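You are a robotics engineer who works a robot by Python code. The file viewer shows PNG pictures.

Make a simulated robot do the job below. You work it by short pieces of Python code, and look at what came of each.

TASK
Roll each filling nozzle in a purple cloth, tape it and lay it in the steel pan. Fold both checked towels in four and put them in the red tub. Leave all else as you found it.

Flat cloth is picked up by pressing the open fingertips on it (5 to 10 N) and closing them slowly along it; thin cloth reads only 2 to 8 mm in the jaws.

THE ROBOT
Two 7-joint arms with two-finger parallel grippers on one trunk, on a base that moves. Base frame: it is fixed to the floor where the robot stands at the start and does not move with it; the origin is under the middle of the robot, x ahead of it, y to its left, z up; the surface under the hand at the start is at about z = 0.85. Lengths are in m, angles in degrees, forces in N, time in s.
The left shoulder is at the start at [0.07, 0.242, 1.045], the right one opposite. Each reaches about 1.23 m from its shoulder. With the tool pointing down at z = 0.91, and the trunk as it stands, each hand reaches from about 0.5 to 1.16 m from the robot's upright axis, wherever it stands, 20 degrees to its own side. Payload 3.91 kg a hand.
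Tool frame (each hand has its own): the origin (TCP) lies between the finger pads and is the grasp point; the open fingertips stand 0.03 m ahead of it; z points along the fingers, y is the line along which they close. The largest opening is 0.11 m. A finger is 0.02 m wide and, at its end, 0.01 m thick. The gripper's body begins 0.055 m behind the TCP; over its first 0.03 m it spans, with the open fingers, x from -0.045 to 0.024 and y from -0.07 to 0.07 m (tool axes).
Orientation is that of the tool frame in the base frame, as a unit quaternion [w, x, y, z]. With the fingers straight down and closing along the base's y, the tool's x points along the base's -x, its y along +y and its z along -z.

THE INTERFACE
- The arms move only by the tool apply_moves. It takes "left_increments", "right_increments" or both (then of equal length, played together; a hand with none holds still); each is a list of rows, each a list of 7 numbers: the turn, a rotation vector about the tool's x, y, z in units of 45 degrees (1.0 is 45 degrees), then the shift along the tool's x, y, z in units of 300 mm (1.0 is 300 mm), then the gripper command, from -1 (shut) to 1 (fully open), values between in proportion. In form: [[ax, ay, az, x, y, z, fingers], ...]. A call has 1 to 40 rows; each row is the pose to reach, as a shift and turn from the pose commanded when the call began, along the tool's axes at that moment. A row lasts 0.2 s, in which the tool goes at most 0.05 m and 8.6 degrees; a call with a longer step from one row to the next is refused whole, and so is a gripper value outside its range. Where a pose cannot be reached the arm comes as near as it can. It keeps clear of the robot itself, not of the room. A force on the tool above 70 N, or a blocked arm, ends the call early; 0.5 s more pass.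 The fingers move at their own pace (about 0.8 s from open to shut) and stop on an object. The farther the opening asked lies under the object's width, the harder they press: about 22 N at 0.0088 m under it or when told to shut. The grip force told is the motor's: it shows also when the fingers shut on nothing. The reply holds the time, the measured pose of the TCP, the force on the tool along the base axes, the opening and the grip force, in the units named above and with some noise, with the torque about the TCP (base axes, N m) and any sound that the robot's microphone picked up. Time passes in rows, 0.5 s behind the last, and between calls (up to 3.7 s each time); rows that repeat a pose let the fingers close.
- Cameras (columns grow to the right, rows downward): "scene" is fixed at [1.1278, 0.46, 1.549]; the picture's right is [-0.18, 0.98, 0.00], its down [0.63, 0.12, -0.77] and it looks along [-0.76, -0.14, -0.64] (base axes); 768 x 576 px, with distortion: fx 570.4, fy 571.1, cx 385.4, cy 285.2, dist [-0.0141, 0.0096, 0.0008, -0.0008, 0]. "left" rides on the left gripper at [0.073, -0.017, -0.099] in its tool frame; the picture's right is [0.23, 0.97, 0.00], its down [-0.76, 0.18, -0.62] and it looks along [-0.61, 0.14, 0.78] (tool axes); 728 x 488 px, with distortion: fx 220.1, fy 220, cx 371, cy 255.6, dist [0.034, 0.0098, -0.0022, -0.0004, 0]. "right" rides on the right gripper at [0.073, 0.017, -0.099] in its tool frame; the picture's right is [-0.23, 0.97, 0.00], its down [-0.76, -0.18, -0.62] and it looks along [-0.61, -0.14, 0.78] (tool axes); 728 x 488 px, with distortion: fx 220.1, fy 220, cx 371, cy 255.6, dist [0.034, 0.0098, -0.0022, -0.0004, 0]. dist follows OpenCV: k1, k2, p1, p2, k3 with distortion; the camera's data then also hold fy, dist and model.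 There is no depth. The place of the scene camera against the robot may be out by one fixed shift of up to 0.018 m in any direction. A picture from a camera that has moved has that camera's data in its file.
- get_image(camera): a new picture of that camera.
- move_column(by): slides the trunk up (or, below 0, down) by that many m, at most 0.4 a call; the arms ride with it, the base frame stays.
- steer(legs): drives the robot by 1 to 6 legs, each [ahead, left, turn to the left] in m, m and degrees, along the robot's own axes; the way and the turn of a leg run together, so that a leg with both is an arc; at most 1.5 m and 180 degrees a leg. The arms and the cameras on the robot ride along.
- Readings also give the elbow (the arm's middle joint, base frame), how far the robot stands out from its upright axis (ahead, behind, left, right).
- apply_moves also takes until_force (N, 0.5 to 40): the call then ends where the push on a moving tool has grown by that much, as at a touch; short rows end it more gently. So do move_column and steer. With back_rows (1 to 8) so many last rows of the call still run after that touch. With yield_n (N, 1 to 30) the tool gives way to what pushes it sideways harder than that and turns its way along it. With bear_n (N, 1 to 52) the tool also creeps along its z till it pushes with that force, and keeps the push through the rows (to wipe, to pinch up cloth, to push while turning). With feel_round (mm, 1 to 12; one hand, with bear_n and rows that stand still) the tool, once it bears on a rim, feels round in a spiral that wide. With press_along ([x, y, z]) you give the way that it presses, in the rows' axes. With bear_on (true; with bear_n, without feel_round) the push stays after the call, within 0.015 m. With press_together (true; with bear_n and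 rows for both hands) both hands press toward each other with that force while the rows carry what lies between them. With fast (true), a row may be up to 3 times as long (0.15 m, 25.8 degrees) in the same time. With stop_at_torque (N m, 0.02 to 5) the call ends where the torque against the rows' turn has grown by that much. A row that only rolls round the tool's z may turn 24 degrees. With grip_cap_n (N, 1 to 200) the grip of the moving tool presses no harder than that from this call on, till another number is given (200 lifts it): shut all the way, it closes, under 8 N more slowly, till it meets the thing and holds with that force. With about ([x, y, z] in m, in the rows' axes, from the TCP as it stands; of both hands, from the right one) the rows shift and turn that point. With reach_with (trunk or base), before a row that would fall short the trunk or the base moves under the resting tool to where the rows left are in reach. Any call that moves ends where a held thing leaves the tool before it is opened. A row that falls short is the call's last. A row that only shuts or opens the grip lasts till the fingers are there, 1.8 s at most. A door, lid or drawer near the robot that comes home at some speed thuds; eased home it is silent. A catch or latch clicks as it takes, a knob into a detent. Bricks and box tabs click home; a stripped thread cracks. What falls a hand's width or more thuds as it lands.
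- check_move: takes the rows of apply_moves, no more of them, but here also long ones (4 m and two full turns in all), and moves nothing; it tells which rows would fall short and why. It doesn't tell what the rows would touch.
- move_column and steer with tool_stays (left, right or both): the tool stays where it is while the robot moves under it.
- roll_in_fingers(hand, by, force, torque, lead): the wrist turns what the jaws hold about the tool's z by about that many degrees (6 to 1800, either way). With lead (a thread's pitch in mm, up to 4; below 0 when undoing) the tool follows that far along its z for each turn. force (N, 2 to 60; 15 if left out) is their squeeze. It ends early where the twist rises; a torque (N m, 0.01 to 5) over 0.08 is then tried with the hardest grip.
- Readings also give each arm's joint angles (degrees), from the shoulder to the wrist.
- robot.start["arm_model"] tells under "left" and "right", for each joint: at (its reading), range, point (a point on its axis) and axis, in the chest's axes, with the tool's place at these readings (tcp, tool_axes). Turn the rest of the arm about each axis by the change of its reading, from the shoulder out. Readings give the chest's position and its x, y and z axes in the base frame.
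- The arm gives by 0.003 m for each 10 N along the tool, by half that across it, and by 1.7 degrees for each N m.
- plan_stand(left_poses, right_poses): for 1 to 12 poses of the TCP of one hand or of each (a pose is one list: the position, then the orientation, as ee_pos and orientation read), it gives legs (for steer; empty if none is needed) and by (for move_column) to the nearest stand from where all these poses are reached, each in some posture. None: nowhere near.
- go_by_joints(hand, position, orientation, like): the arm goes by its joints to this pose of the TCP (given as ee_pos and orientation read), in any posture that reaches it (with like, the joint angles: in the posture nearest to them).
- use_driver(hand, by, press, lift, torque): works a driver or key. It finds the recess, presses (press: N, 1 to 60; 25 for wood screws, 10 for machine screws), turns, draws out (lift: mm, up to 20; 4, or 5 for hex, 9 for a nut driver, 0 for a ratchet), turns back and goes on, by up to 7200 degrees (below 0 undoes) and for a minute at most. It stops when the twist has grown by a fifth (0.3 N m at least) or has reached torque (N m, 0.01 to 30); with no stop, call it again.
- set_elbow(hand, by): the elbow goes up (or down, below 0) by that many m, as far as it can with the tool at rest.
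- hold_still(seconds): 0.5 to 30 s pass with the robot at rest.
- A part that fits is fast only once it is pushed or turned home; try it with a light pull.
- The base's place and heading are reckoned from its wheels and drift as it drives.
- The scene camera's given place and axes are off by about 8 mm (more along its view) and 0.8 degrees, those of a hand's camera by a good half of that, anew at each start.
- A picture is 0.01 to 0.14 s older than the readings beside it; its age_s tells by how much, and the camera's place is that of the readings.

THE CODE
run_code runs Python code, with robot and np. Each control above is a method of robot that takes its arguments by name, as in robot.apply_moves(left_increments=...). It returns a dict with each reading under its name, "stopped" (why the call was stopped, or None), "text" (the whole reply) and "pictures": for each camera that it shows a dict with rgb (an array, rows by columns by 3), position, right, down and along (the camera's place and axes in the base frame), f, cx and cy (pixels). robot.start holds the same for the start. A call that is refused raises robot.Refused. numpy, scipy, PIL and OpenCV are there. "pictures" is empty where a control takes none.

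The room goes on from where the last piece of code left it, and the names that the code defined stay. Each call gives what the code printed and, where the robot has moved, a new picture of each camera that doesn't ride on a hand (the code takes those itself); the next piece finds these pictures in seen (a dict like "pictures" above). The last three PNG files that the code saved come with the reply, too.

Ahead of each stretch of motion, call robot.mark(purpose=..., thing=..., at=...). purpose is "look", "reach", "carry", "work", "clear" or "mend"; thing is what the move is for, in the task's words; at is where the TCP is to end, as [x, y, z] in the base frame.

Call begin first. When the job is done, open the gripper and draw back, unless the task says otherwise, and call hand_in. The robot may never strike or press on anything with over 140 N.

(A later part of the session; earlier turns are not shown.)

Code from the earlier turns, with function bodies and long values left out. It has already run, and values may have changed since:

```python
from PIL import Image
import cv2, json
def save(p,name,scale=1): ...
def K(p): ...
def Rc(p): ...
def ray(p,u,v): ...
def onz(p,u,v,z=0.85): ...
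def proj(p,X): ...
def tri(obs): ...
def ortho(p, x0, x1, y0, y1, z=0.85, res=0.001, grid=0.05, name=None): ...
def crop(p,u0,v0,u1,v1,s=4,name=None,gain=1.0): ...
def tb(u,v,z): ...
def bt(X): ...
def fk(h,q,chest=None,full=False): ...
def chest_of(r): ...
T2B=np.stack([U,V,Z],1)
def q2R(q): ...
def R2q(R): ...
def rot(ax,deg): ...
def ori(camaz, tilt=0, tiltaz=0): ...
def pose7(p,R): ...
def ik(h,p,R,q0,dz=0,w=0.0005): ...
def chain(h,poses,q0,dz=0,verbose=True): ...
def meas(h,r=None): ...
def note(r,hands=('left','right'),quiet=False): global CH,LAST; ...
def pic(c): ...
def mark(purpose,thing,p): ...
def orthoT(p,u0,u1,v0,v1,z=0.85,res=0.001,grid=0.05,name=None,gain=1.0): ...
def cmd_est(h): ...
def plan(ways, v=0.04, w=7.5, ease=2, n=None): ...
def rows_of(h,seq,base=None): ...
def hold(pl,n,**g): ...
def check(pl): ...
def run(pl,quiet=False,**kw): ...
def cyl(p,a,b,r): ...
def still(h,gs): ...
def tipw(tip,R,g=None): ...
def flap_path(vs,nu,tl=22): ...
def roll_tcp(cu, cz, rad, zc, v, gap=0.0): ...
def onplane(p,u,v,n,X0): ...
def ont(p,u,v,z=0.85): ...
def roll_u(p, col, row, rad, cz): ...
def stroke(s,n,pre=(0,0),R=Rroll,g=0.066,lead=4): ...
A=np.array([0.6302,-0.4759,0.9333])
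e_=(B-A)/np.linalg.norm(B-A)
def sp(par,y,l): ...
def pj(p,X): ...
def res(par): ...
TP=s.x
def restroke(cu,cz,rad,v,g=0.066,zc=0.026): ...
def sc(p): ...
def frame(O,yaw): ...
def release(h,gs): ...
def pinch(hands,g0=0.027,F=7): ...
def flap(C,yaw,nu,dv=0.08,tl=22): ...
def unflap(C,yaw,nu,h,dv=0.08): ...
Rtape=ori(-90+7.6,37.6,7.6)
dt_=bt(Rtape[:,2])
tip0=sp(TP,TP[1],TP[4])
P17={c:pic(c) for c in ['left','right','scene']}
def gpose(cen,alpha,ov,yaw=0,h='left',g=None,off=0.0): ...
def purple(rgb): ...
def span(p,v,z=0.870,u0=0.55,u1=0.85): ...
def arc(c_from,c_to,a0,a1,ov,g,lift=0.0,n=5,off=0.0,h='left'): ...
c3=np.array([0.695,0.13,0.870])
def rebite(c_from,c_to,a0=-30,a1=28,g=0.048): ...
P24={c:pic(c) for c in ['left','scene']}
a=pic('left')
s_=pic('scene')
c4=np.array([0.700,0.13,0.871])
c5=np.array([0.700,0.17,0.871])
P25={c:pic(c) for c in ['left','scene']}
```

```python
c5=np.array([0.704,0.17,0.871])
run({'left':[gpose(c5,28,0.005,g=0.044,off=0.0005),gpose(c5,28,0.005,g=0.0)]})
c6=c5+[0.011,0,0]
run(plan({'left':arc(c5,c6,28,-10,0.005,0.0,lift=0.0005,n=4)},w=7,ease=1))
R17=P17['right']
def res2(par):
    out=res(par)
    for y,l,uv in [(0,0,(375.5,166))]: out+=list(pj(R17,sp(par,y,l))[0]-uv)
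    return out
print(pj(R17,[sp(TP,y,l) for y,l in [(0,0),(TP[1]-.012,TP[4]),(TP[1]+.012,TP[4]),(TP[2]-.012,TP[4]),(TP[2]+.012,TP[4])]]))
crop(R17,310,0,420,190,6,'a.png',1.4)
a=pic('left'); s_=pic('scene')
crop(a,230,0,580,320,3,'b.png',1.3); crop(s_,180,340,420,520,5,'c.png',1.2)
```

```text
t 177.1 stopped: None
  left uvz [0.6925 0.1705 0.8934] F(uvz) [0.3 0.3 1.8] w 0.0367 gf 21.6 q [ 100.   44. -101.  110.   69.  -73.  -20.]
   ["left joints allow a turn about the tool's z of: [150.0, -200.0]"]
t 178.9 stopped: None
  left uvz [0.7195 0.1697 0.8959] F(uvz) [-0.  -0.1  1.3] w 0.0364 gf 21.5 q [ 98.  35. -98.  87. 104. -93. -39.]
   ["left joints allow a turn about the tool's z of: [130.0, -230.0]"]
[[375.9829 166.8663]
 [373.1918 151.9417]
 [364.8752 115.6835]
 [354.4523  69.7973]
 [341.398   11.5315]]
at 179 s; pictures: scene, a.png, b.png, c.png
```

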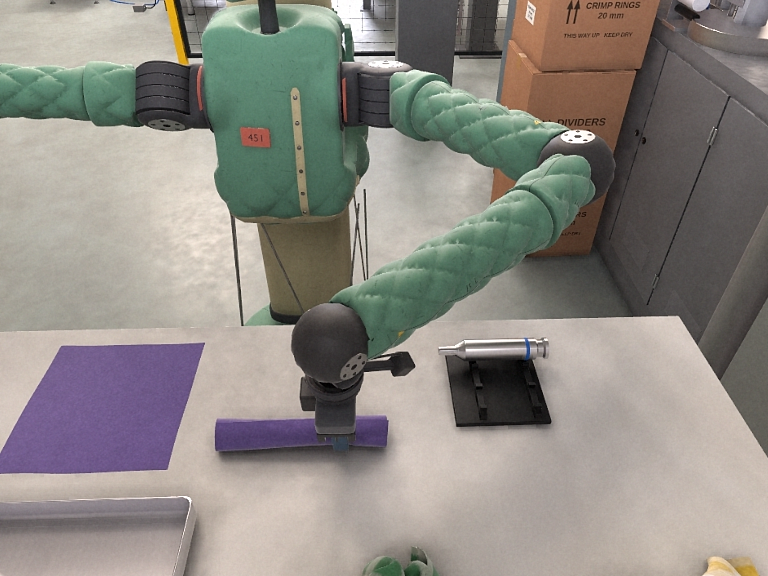

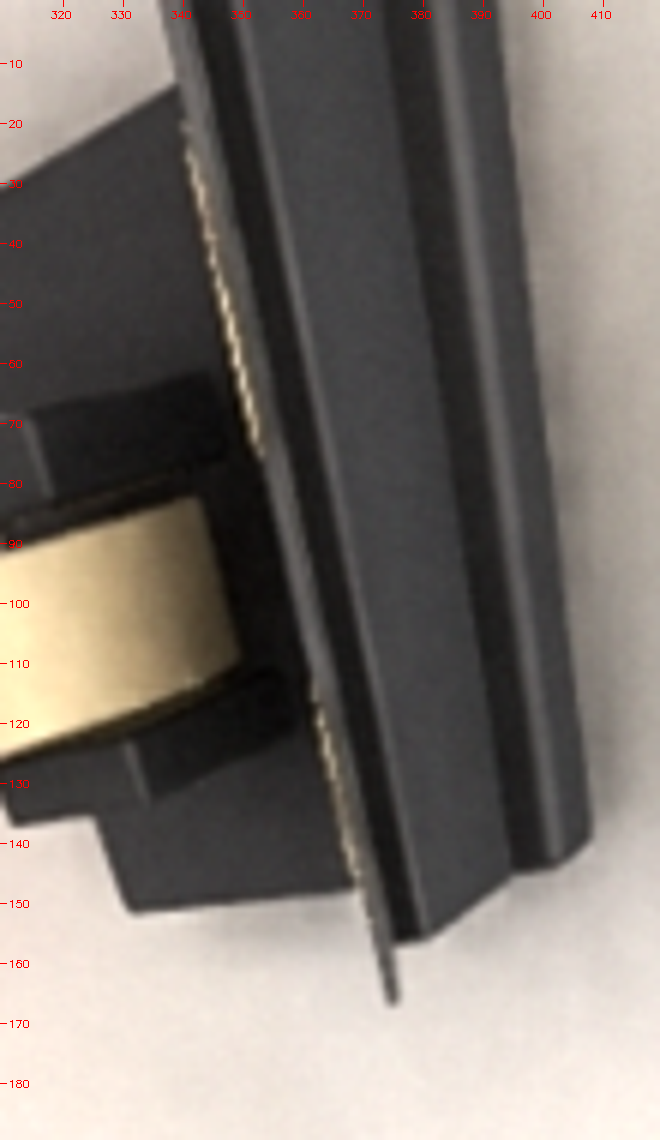

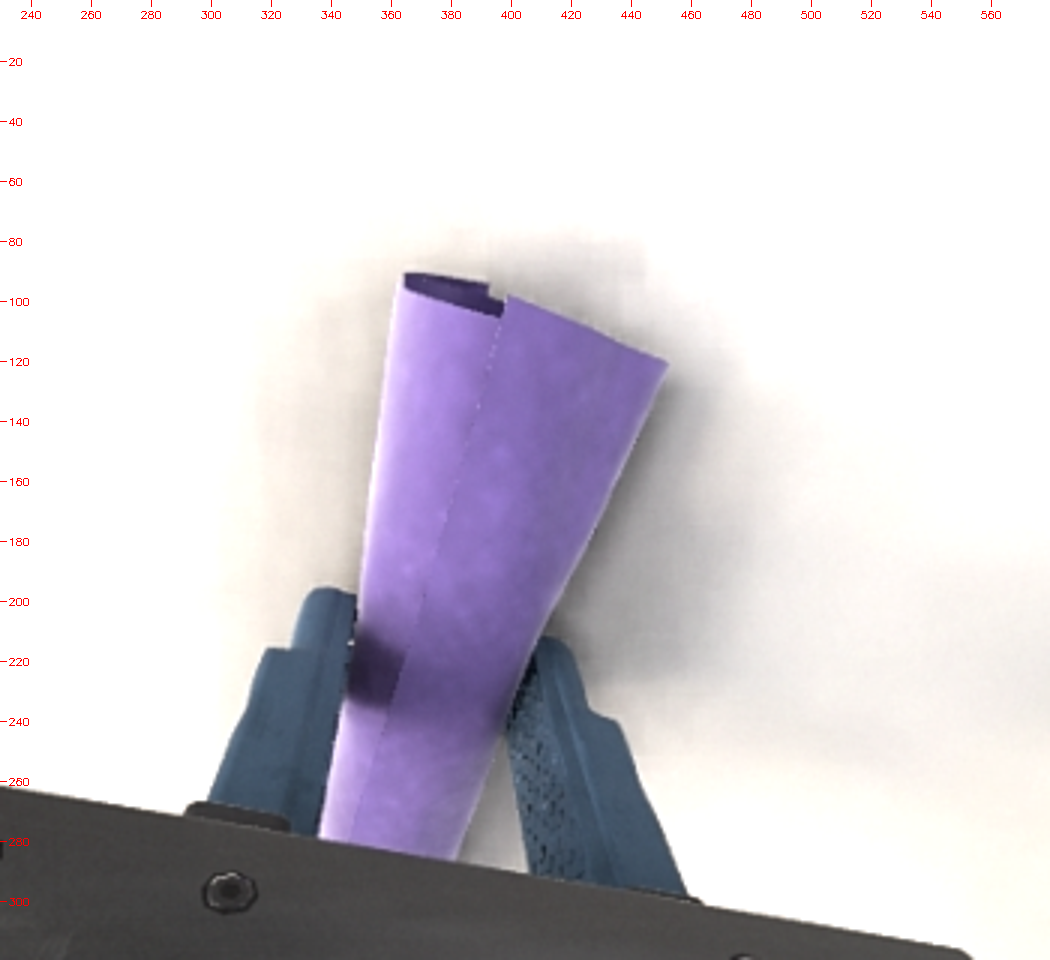

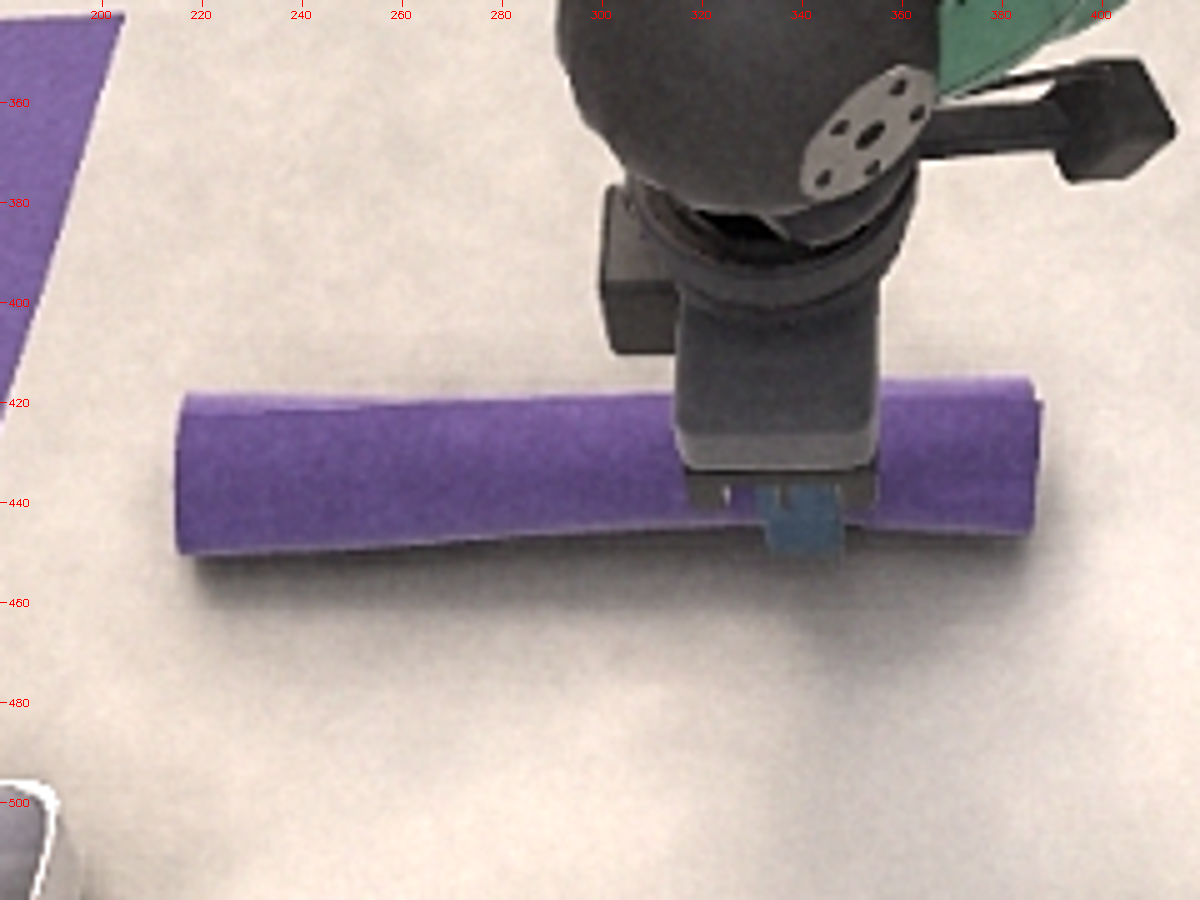

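```python
mark('reach','tape',T2B@(tip0-dt_*0.015))
pl=plan({'right':[(tip0-dt_*0.07,Rtape,0.022),(tip0-dt_*0.045,Rtape,0.022)]},v=[0.025,0.015],ease=1); check(pl); run(pl)
T1=pic('right'); 
im=crop(T1,280,60,480,300,5,None,1.4)
for y in TP[1:3]:
    for dy in (-0.012,0.012):
        q=pj(T1,[sp(TP,y+dy,TP[4]),sp(TP,y+dy,0)])
        for x in q: cv2.circle(im,(int((x[0]-280+.5)*5),int((x[1]-60+.5)*5)),4,(0,255,0),1)
Image.fromarray(im).save('a.png')
```

```text
5 rows; every row is in reach
t 180.2 stopped: None
  right uvz [ 0.5772 -0.5205  1.0093] F(uvz) [-0.4  0.2  0.1] w 0.0227 gf 0.1 q [ 130.   85. -118.  118.  -99.   64.  117.]
   ["right joints allow a turn about the tool's z of: [50.0, -290.0]"]
at 180 s; pictures: scene, a.png
```

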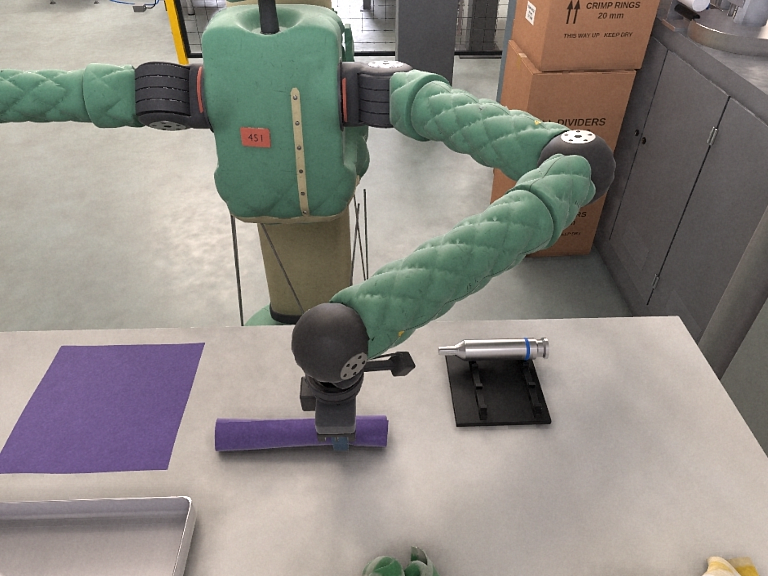

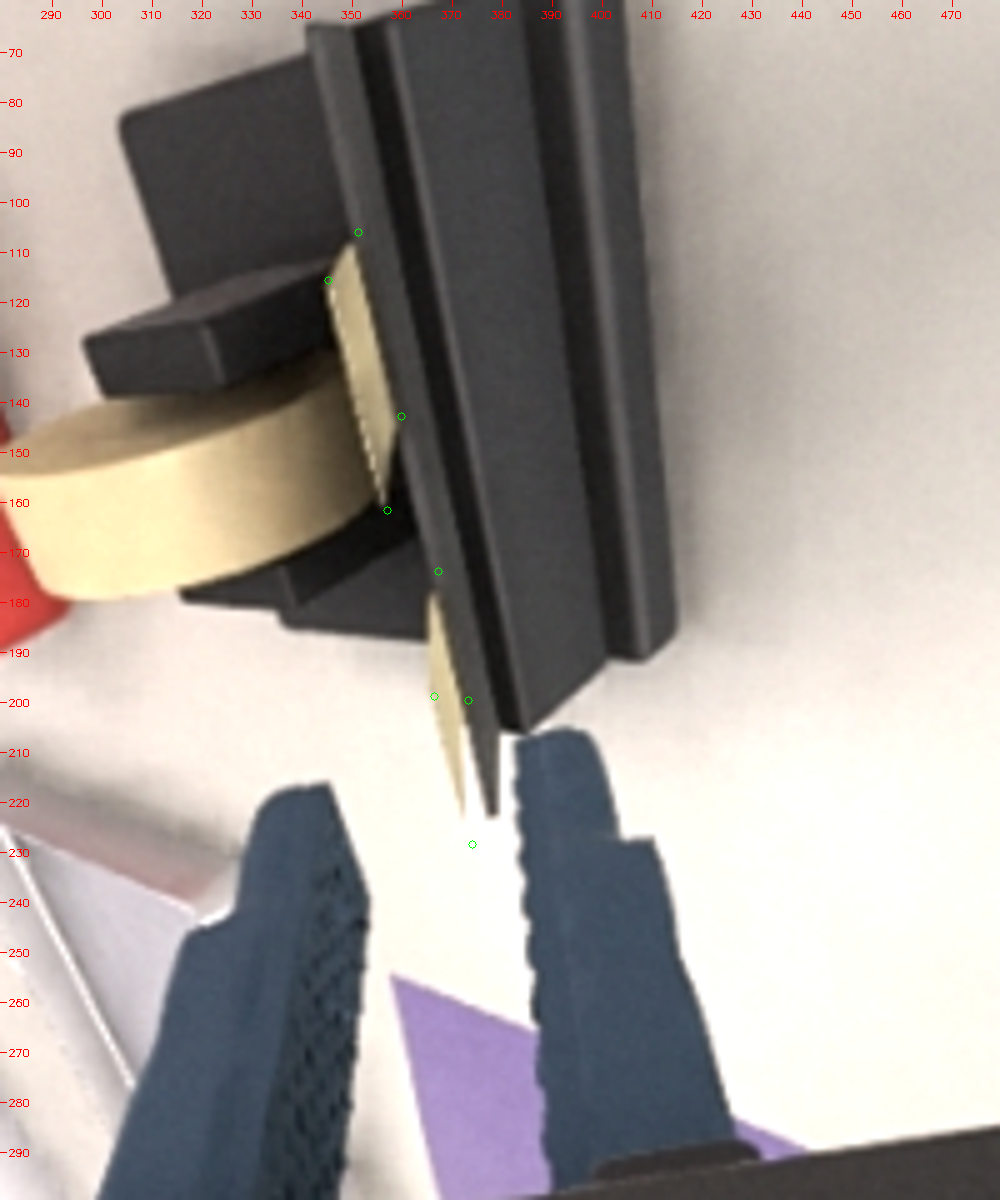

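```python
gt=tip0-dt_*0.016
pl=plan({'right':[(gt,Rtape,0.018)]},v=0.012,ease=1); hold(pl,2,right=0.0); run(pl)
T2=pic('right')
crop(T2,280,60,480,300,4,'a.png',1.4)
```

```text
t 181.9 stopped: None
  right uvz [ 0.5945 -0.5191  0.9867] F(uvz) [-0.3  0.1  0. ] w 0.0014 gf 22.4 q [ 127.   84. -119.  116. -100.   60.  118.]
   ["right joints allow a turn about the tool's z of: [50.0, -290.0]"]
at 182 s; pictures: scene, a.png
```

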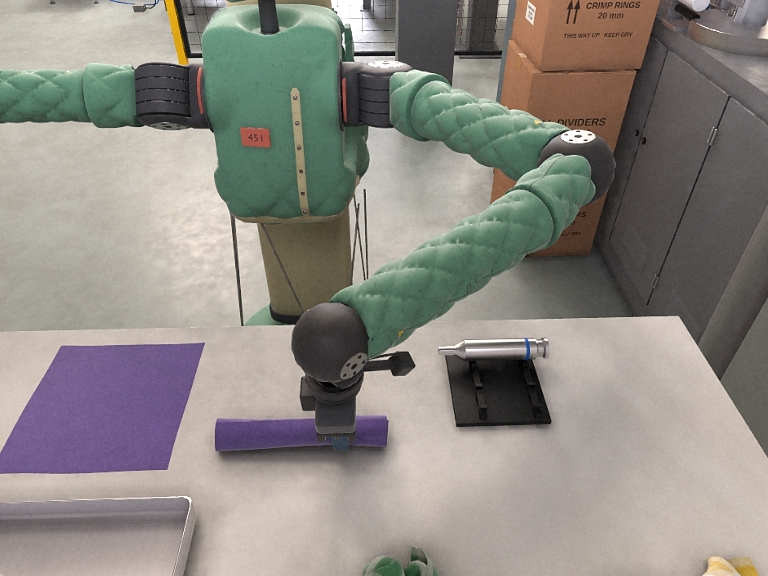

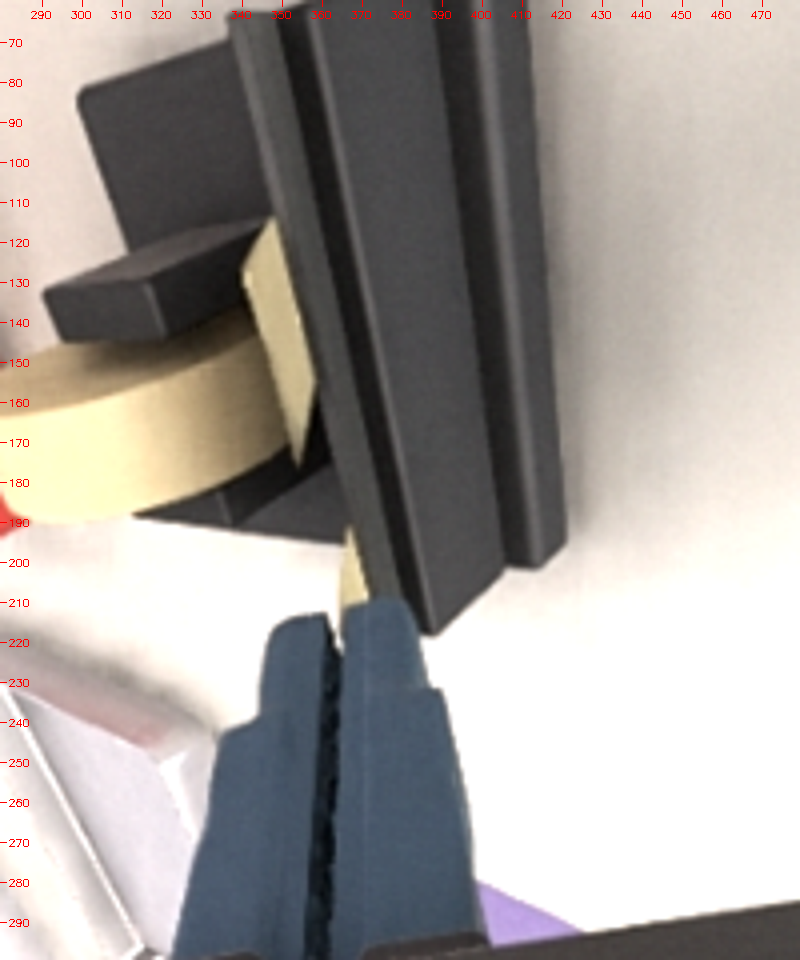

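```python
def peel(y,steps):
    out=[]
    for phi,s,extra in steps:
        R=ori(-90+7.6,37.6-phi,7.6); z=bt(R[:,2])
        out.append((sp(TP,y,-s)-z*(TP[4]-0.014+s+extra+0.03),R,0.0))
    return out
pw=peel(TP[1],[(12,0.001,-0.0005),(26,0.004,-0.001),(38,0.010,-0.001),(42,0.02,0.0),(42,0.02,0.012)])
mark('carry','tape',T2B@pw[-1][0])
pl=plan({'right':pw},v=0.008,w=4,ease=1); check(pl)
r=run(pl,until_force=12)
T3=pic('right')
crop(T3,250,40,480,300,4,'a.png',1.4)
```

```text
14 rows; every row is in reach
t 185.5 stopped: None
  right uvz [ 0.6548 -0.5097  1.0162] F(uvz) [ 0.1  0.1 -0.3] w 0.0014 gf 21.3 q [ 126.   61. -122.   91.  -73.   94.  108.]
   ["right joints allow a turn about the tool's z of: [70.0, -280.0]"]
at 186 s; pictures: scene, a.png
```

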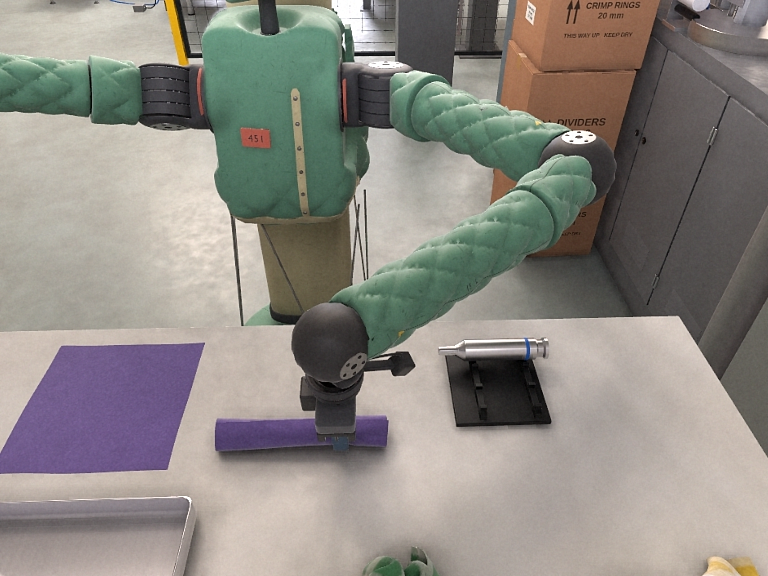

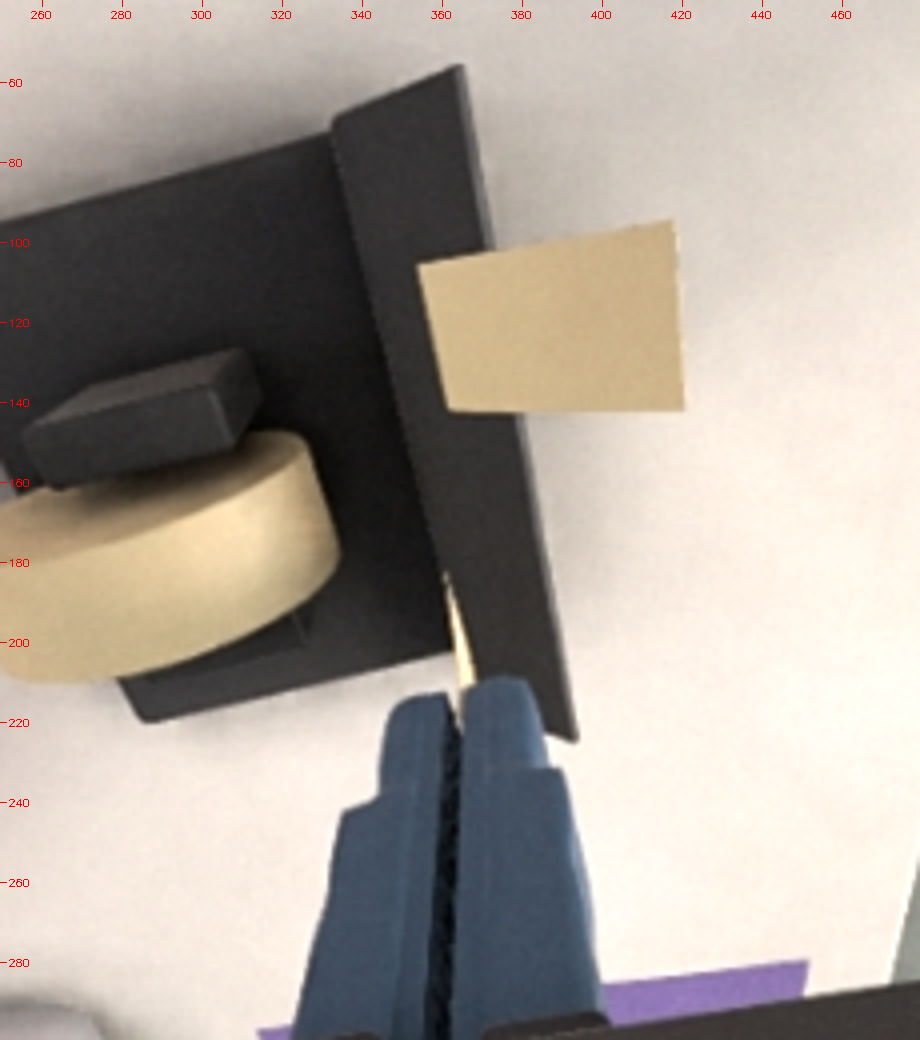

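```python
for nm,o in dict(s2_tip_r=[(T3,417.5,94.5),(T2,340,127),(T1,345.3,116)],s2_tip_l=[(T3,420.7,142),(T2,354.3,176),(T1,356.5,161)]).items():
    X,e=tri(o); print(nm,bt(X),e)
nrm=np.cross(e_,dt_)
print([onplane(T3,u,v,nrm,A) for u,v in [(353.7,105.7),(362,142),(417.5,94.5),(420.7,142)]])
def tape_pose(cen,tilt,back,gap,v,rad=0.0195,g=0.0):
    # strip tangent to the roll; fingertips 'back' behind the tangent point
    R=ori(-90,tilt,0); z=bt(R[:,2]); n=-bt(R[:,1])
    if n[2]<0: n=-n
    c=np.array([cen[0],v,cen[2]])
    return (c+n*(rad+gap)-z*(back+0.03),R,g)
hv=tape_pose(c6,60,0.04,0.016,0.122)
mark('carry','tape',T2B@tape_pose(c6,60,0.04,0,0.122)[0])
pl=plan({'right':[([0.65,-0.49,1.05],ori(-84,3,0),0),([0.63,-0.25,1.06],ori(-88,25,0),0),([0.64,0.04,1.0],ori(-90,55,0),0),hv]},v=[0.03,0.045,0.04,0.025])
rr=check(pl)
if 'every row is in reach' in rr['text']:
    run(pl)
    P26={c:pic(c) for c in ['left','right','scene']}
    save(P26['right'],'a.png',2); crop(P26['left'],200,60,560,320,3,'b.png',1.2); crop(P26['scene'],200,330,420,480,5,'c.png',1.2)
```

```text
s2_tip_r [ 0.6198 -0.5747  0.9661] [0.0002, 0.0005, 0.0004]
s2_tip_l [ 0.6166 -0.5506  0.966 ] [0.0008, 0.0002, 0.0006]
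[array([ 0.655 , -0.5706,  0.9176]), array([ 0.6518, -0.5467,  0.9175]), array([ 0.6194, -0.5747,  0.9641]), array([ 0.6163, -0.5511,  0.964 ])]
21 rows; every row is in reach
t 191.6 stopped: None
  right uvz [0.6743 0.1223 0.9386] F(uvz) [-0.4  0.2  0. ] w 0.0014 gf 22.2 q [  80.   19.  -81.  110. -157.   94.  173.]
   ["right joints allow a turn about the tool's z of: [10.0, -360.0]"]
at 192 s; pictures: scene, a.png, b.png, c.png
```

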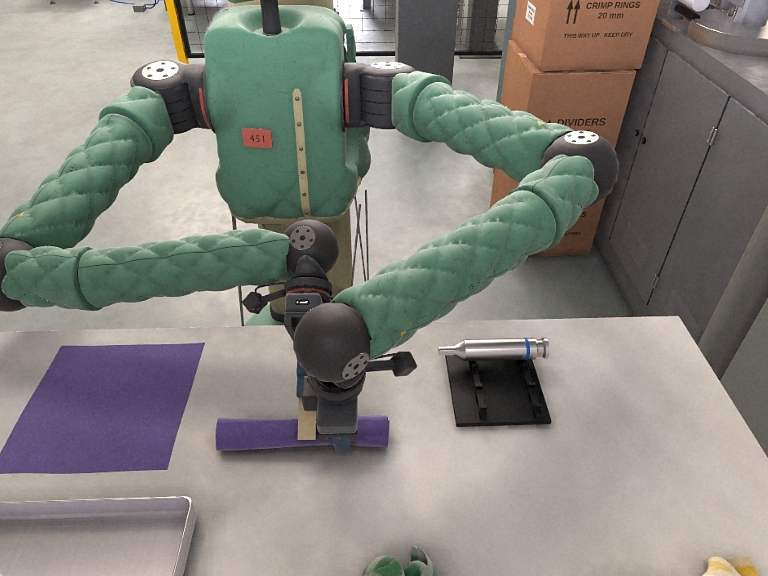

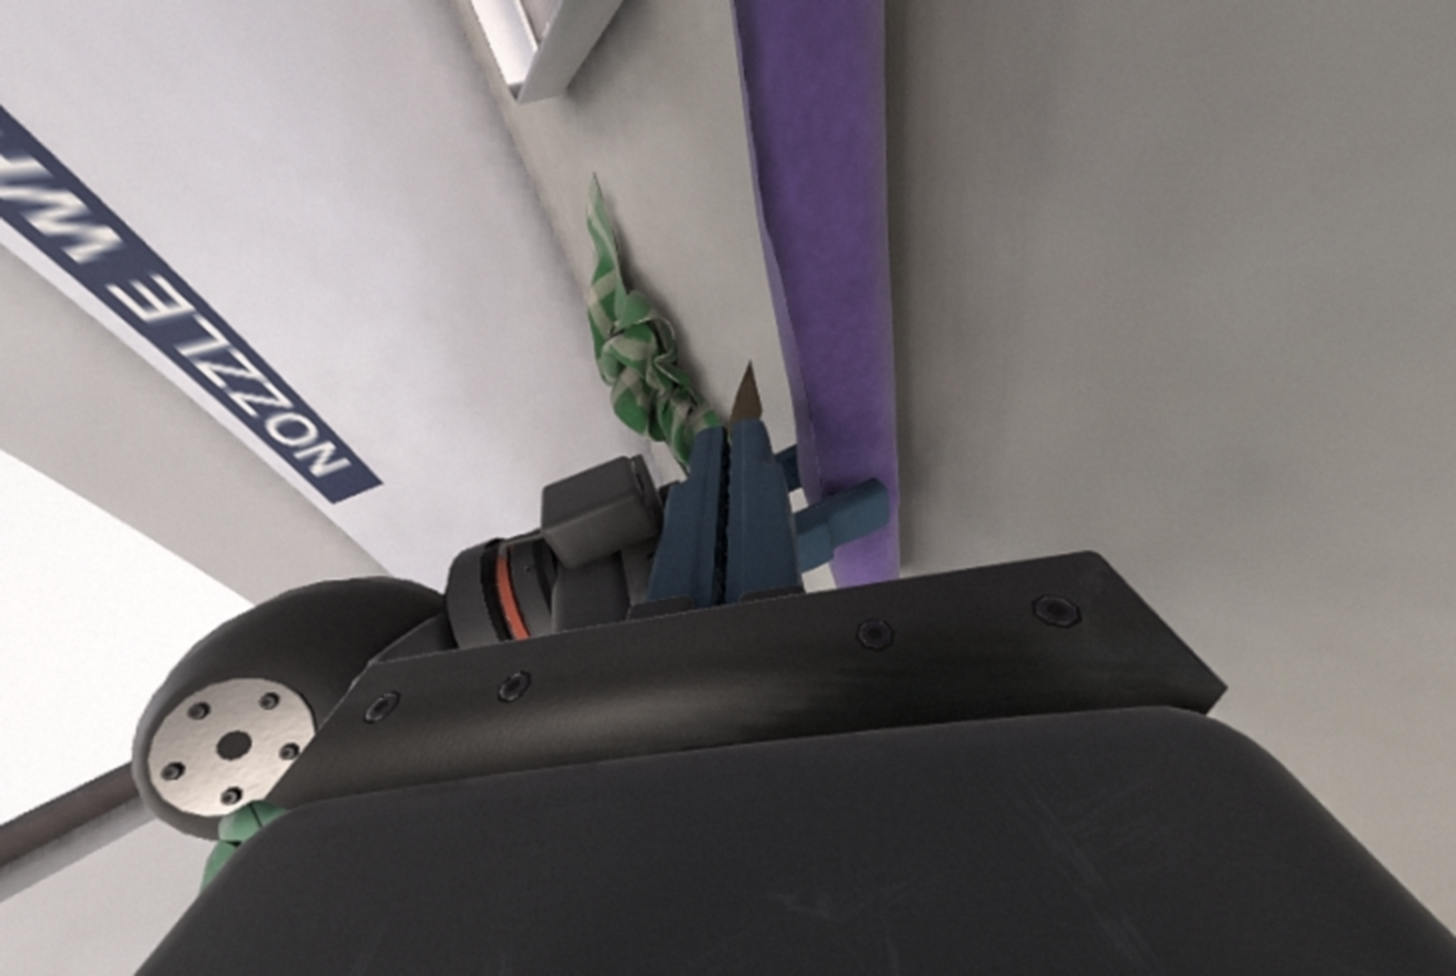

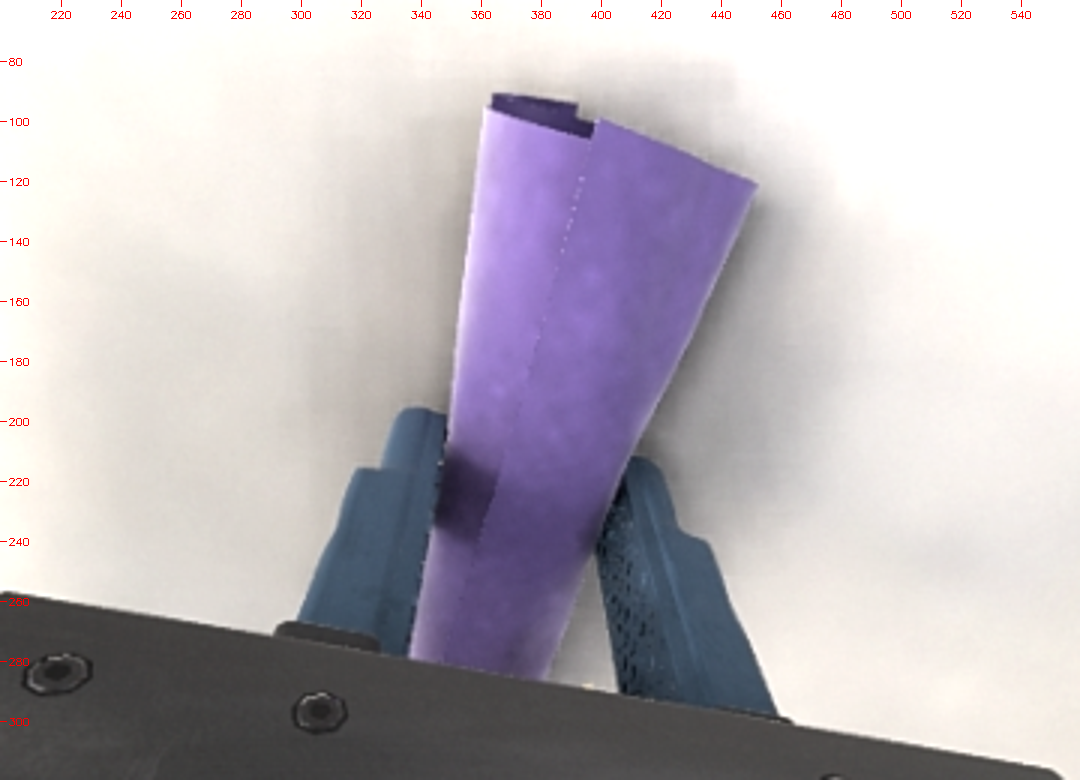

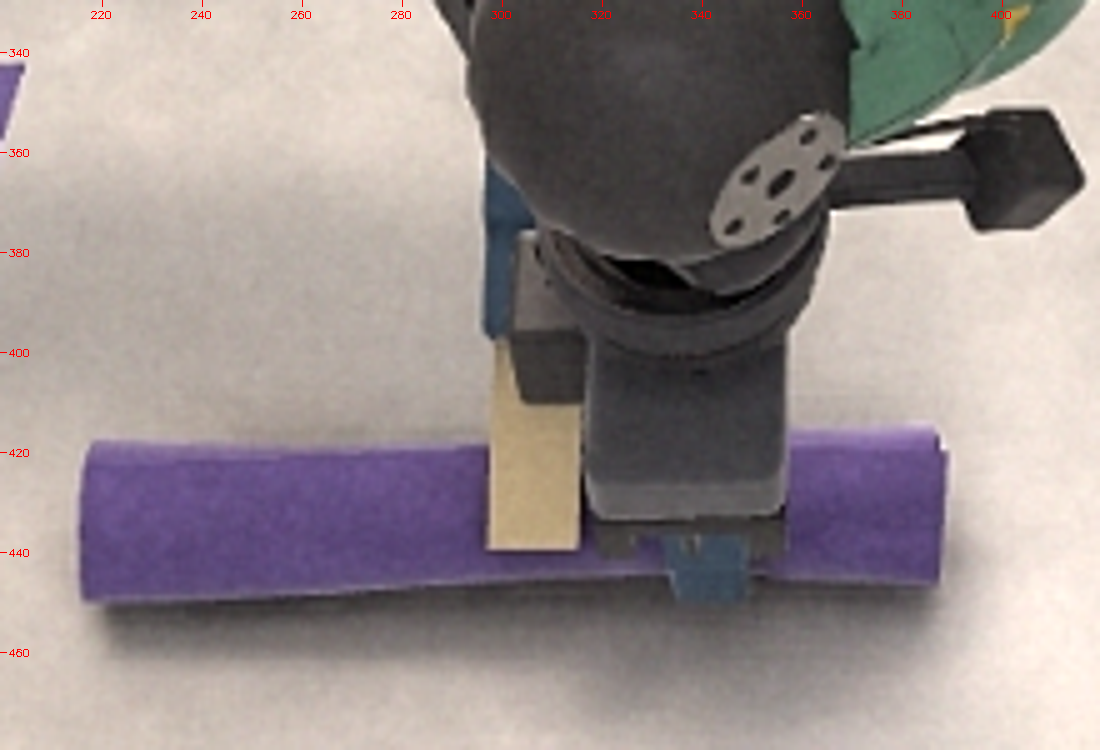

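```python
R26=P26['right'];L26=P26['left'];S26=sc(P26['scene'])
crop(R26,340,150,470,270,8,'a.png',1.6)
for o in [[(S26,297.3,439.3),(R26,375,180)],[(S26,315.5,439.3),(R26,381.5,207)]]:
    X,e=tri(o); pr,RR=meas('right'); print(bt(X),e,'tool',RR.T@(X-pr))
def oncyl(p,u,v,c,r):
    d=bt(ray(p,u,v)); o=bt(p['position']); dd=d[[0,2]]; oo=o[[0,2]]-np.array([c[0],c[2]])
    a=dd@dd;b=2*oo@dd;cc=oo@oo-r*r; D=b*b-4*a*cc
    if D<0: return None
    X=o+d*(-b-np.sqrt(D))/(2*a); return X,round(np.degrees(np.arctan2(X[0]-c[0],X[2]-c[2])))
for u,v in [(393,120),(378,175),(366,210),(359,240),(353,265)]: print(oncyl(L26,u,v,c6,0.0195))
print(span(S26,0.1),span(S26,0.06),span(L26,0.2),span(R26,0.08,0.871))
```

```text
[0.7452 0.1124 0.8901] [0.001, 0.001] tool [0.0098 0.0062 0.0857]
[0.7454 0.1373 0.8897] [0.0012, 0.0012] tool [-0.0151  0.0067  0.086 ]
(array([0.7122, 0.2343, 0.8903]), -8)
(array([0.7116, 0.2118, 0.8902]), -10)
(array([0.7098, 0.1926, 0.8898]), -15)
(array([0.7099, 0.173 , 0.8898]), -15)
(array([0.7098, 0.1532, 0.8898]), -15)
(np.float64(0.6955), np.float64(0.741), np.float64(0.7182)) (np.float64(0.6965), np.float64(0.743), np.float64(0.7197)) (np.float64(0.697), np.float64(0.734), np.float64(0.7155)) (np.float64(0.6885), np.float64(0.7445), np.float64(0.7165))
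at 192 s; pictures: a.png
```

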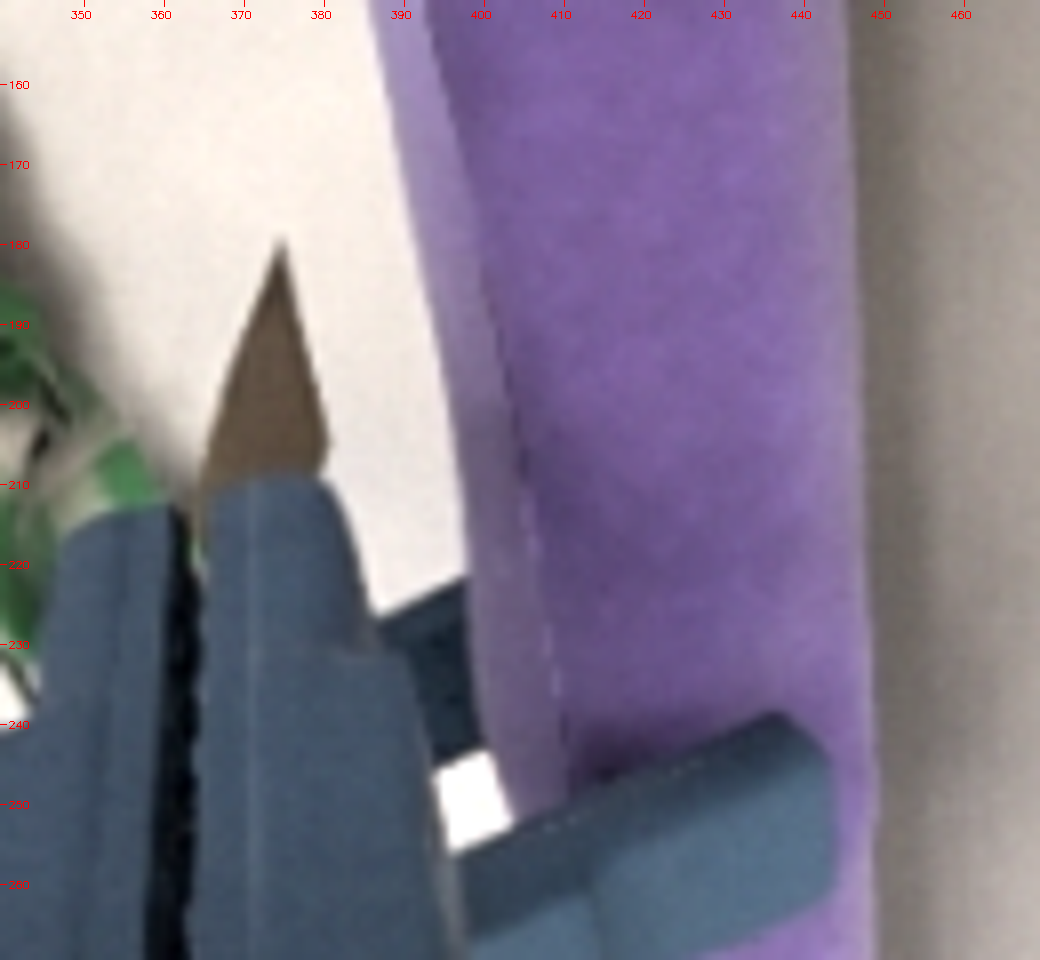

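```python
tp1=tape_pose(c6,60,0.041,-0.002,0.122)
pl=plan({'right':[tp1]},v=0.005,ease=1); run(pl)
P27={c:pic(c) for c in ['right','scene']}
crop(P27['right'],320,130,470,280,7,'a.png',1.6); crop(P27['scene'],250,370,400,470,7,'c.png',1.2)
```

```text
t 193.2 stopped: None
  right uvz [0.6625 0.1218 0.9216] F(uvz) [-0.5  0.1  0.2] w 0.0014 gf 22.2 q [  79.   20.  -81.  112. -159.   95.  173.]
   ["right joints allow a turn about the tool's z of: [0.0, -360.0]"]
at 193 s; pictures: scene, a.png, c.png
```

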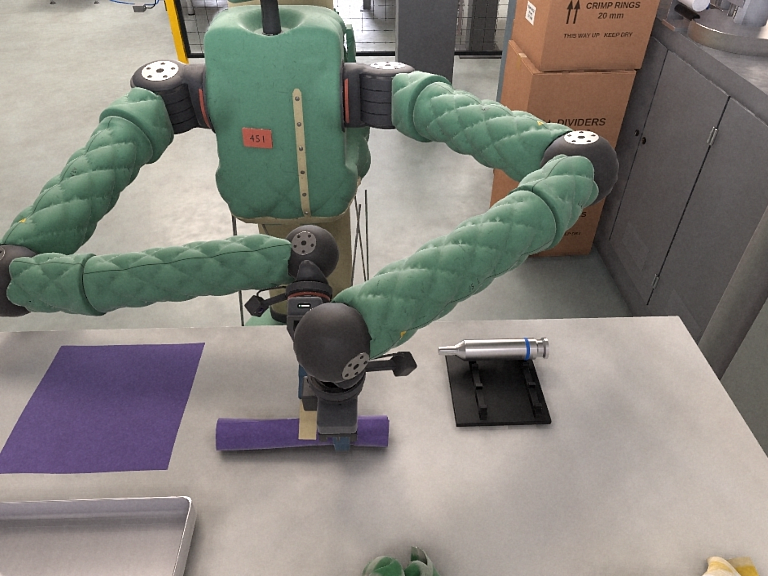

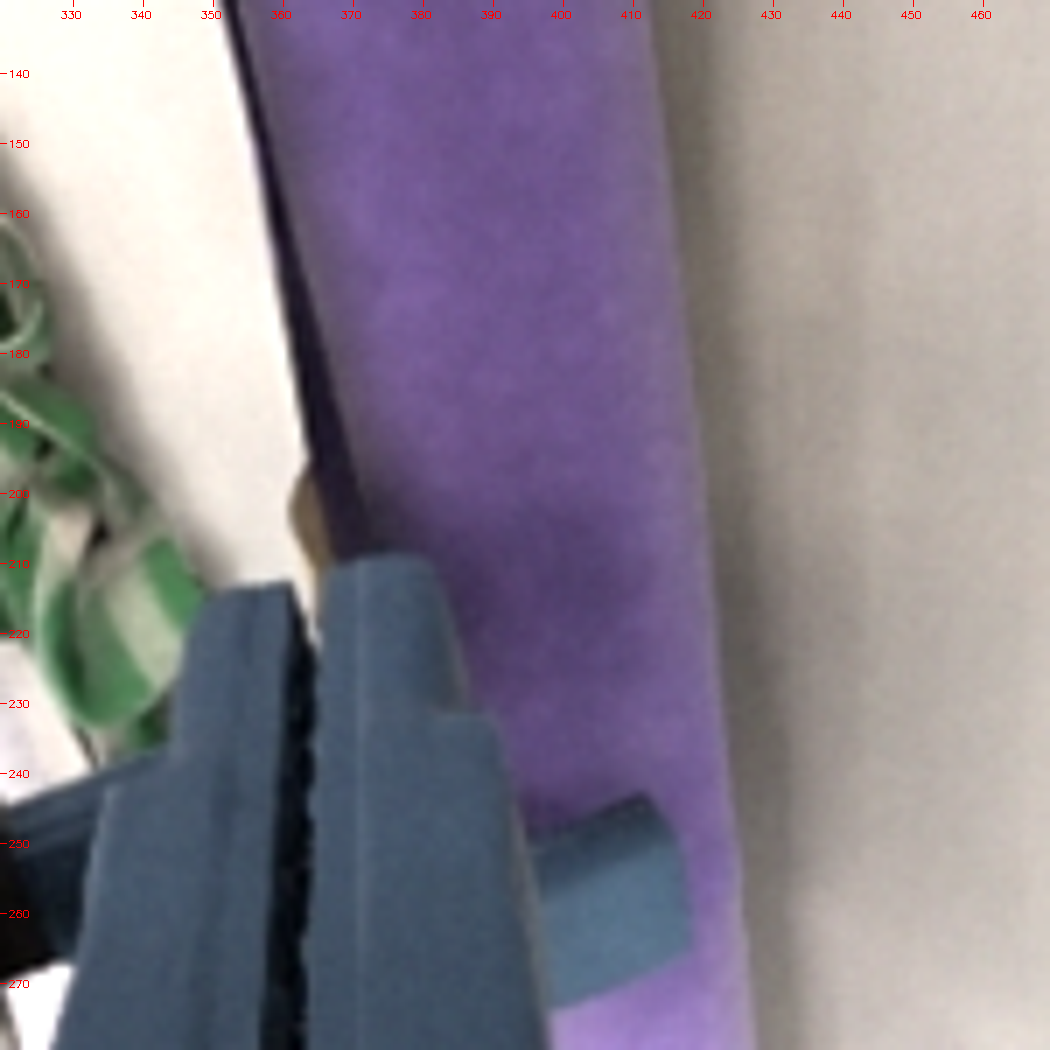

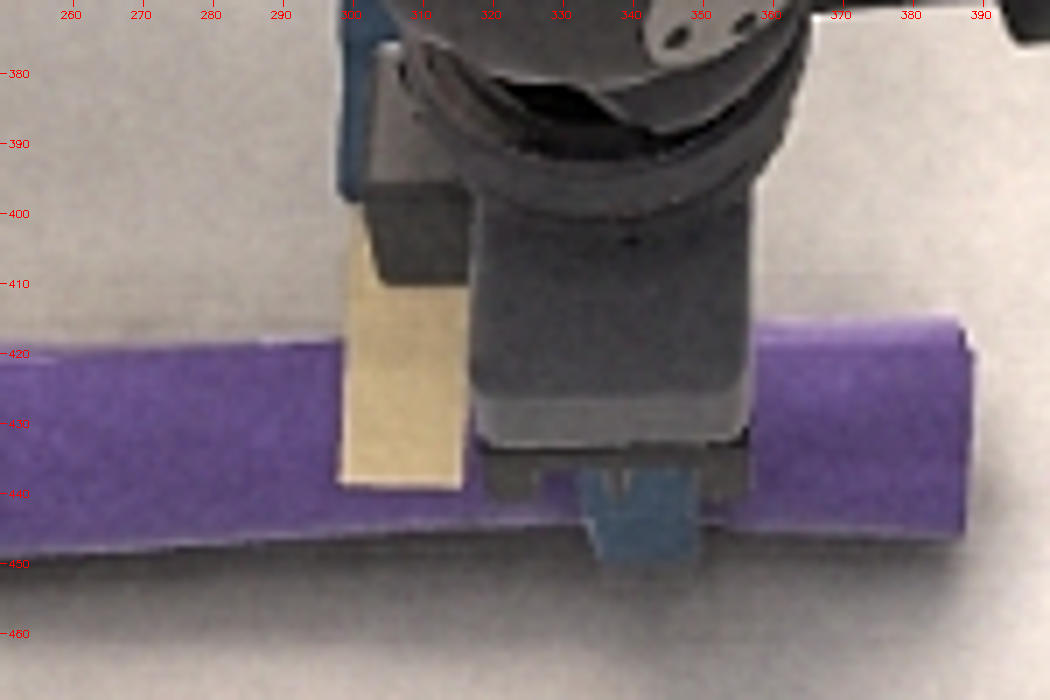

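```python
pl_=pic('left'); pr_=pic('right'); ps_=pic('scene')
save(pl_,'a_left.png',2); save(pr_,'a_right.png',2); save(ps_,'a_scene.png',2)
for h in ('left','right'):
    print(h, meas(h))
```

```text
left (array([0.667 , 0.3198, 0.8957]), array([[-0.2077,  0.9635, -0.1689],
       [ 0.9782,  0.2043, -0.0376],
       [-0.0017, -0.173 , -0.9849]]))
right (array([0.6218, 0.2591, 0.9216]), array([[ 0.2145, -0.4848,  0.8479],
       [-0.9767, -0.1115,  0.1833],
       [ 0.0057, -0.8675, -0.4974]]))
at 193 s; pictures: a_left.png, a_right.png, a_scene.png
```

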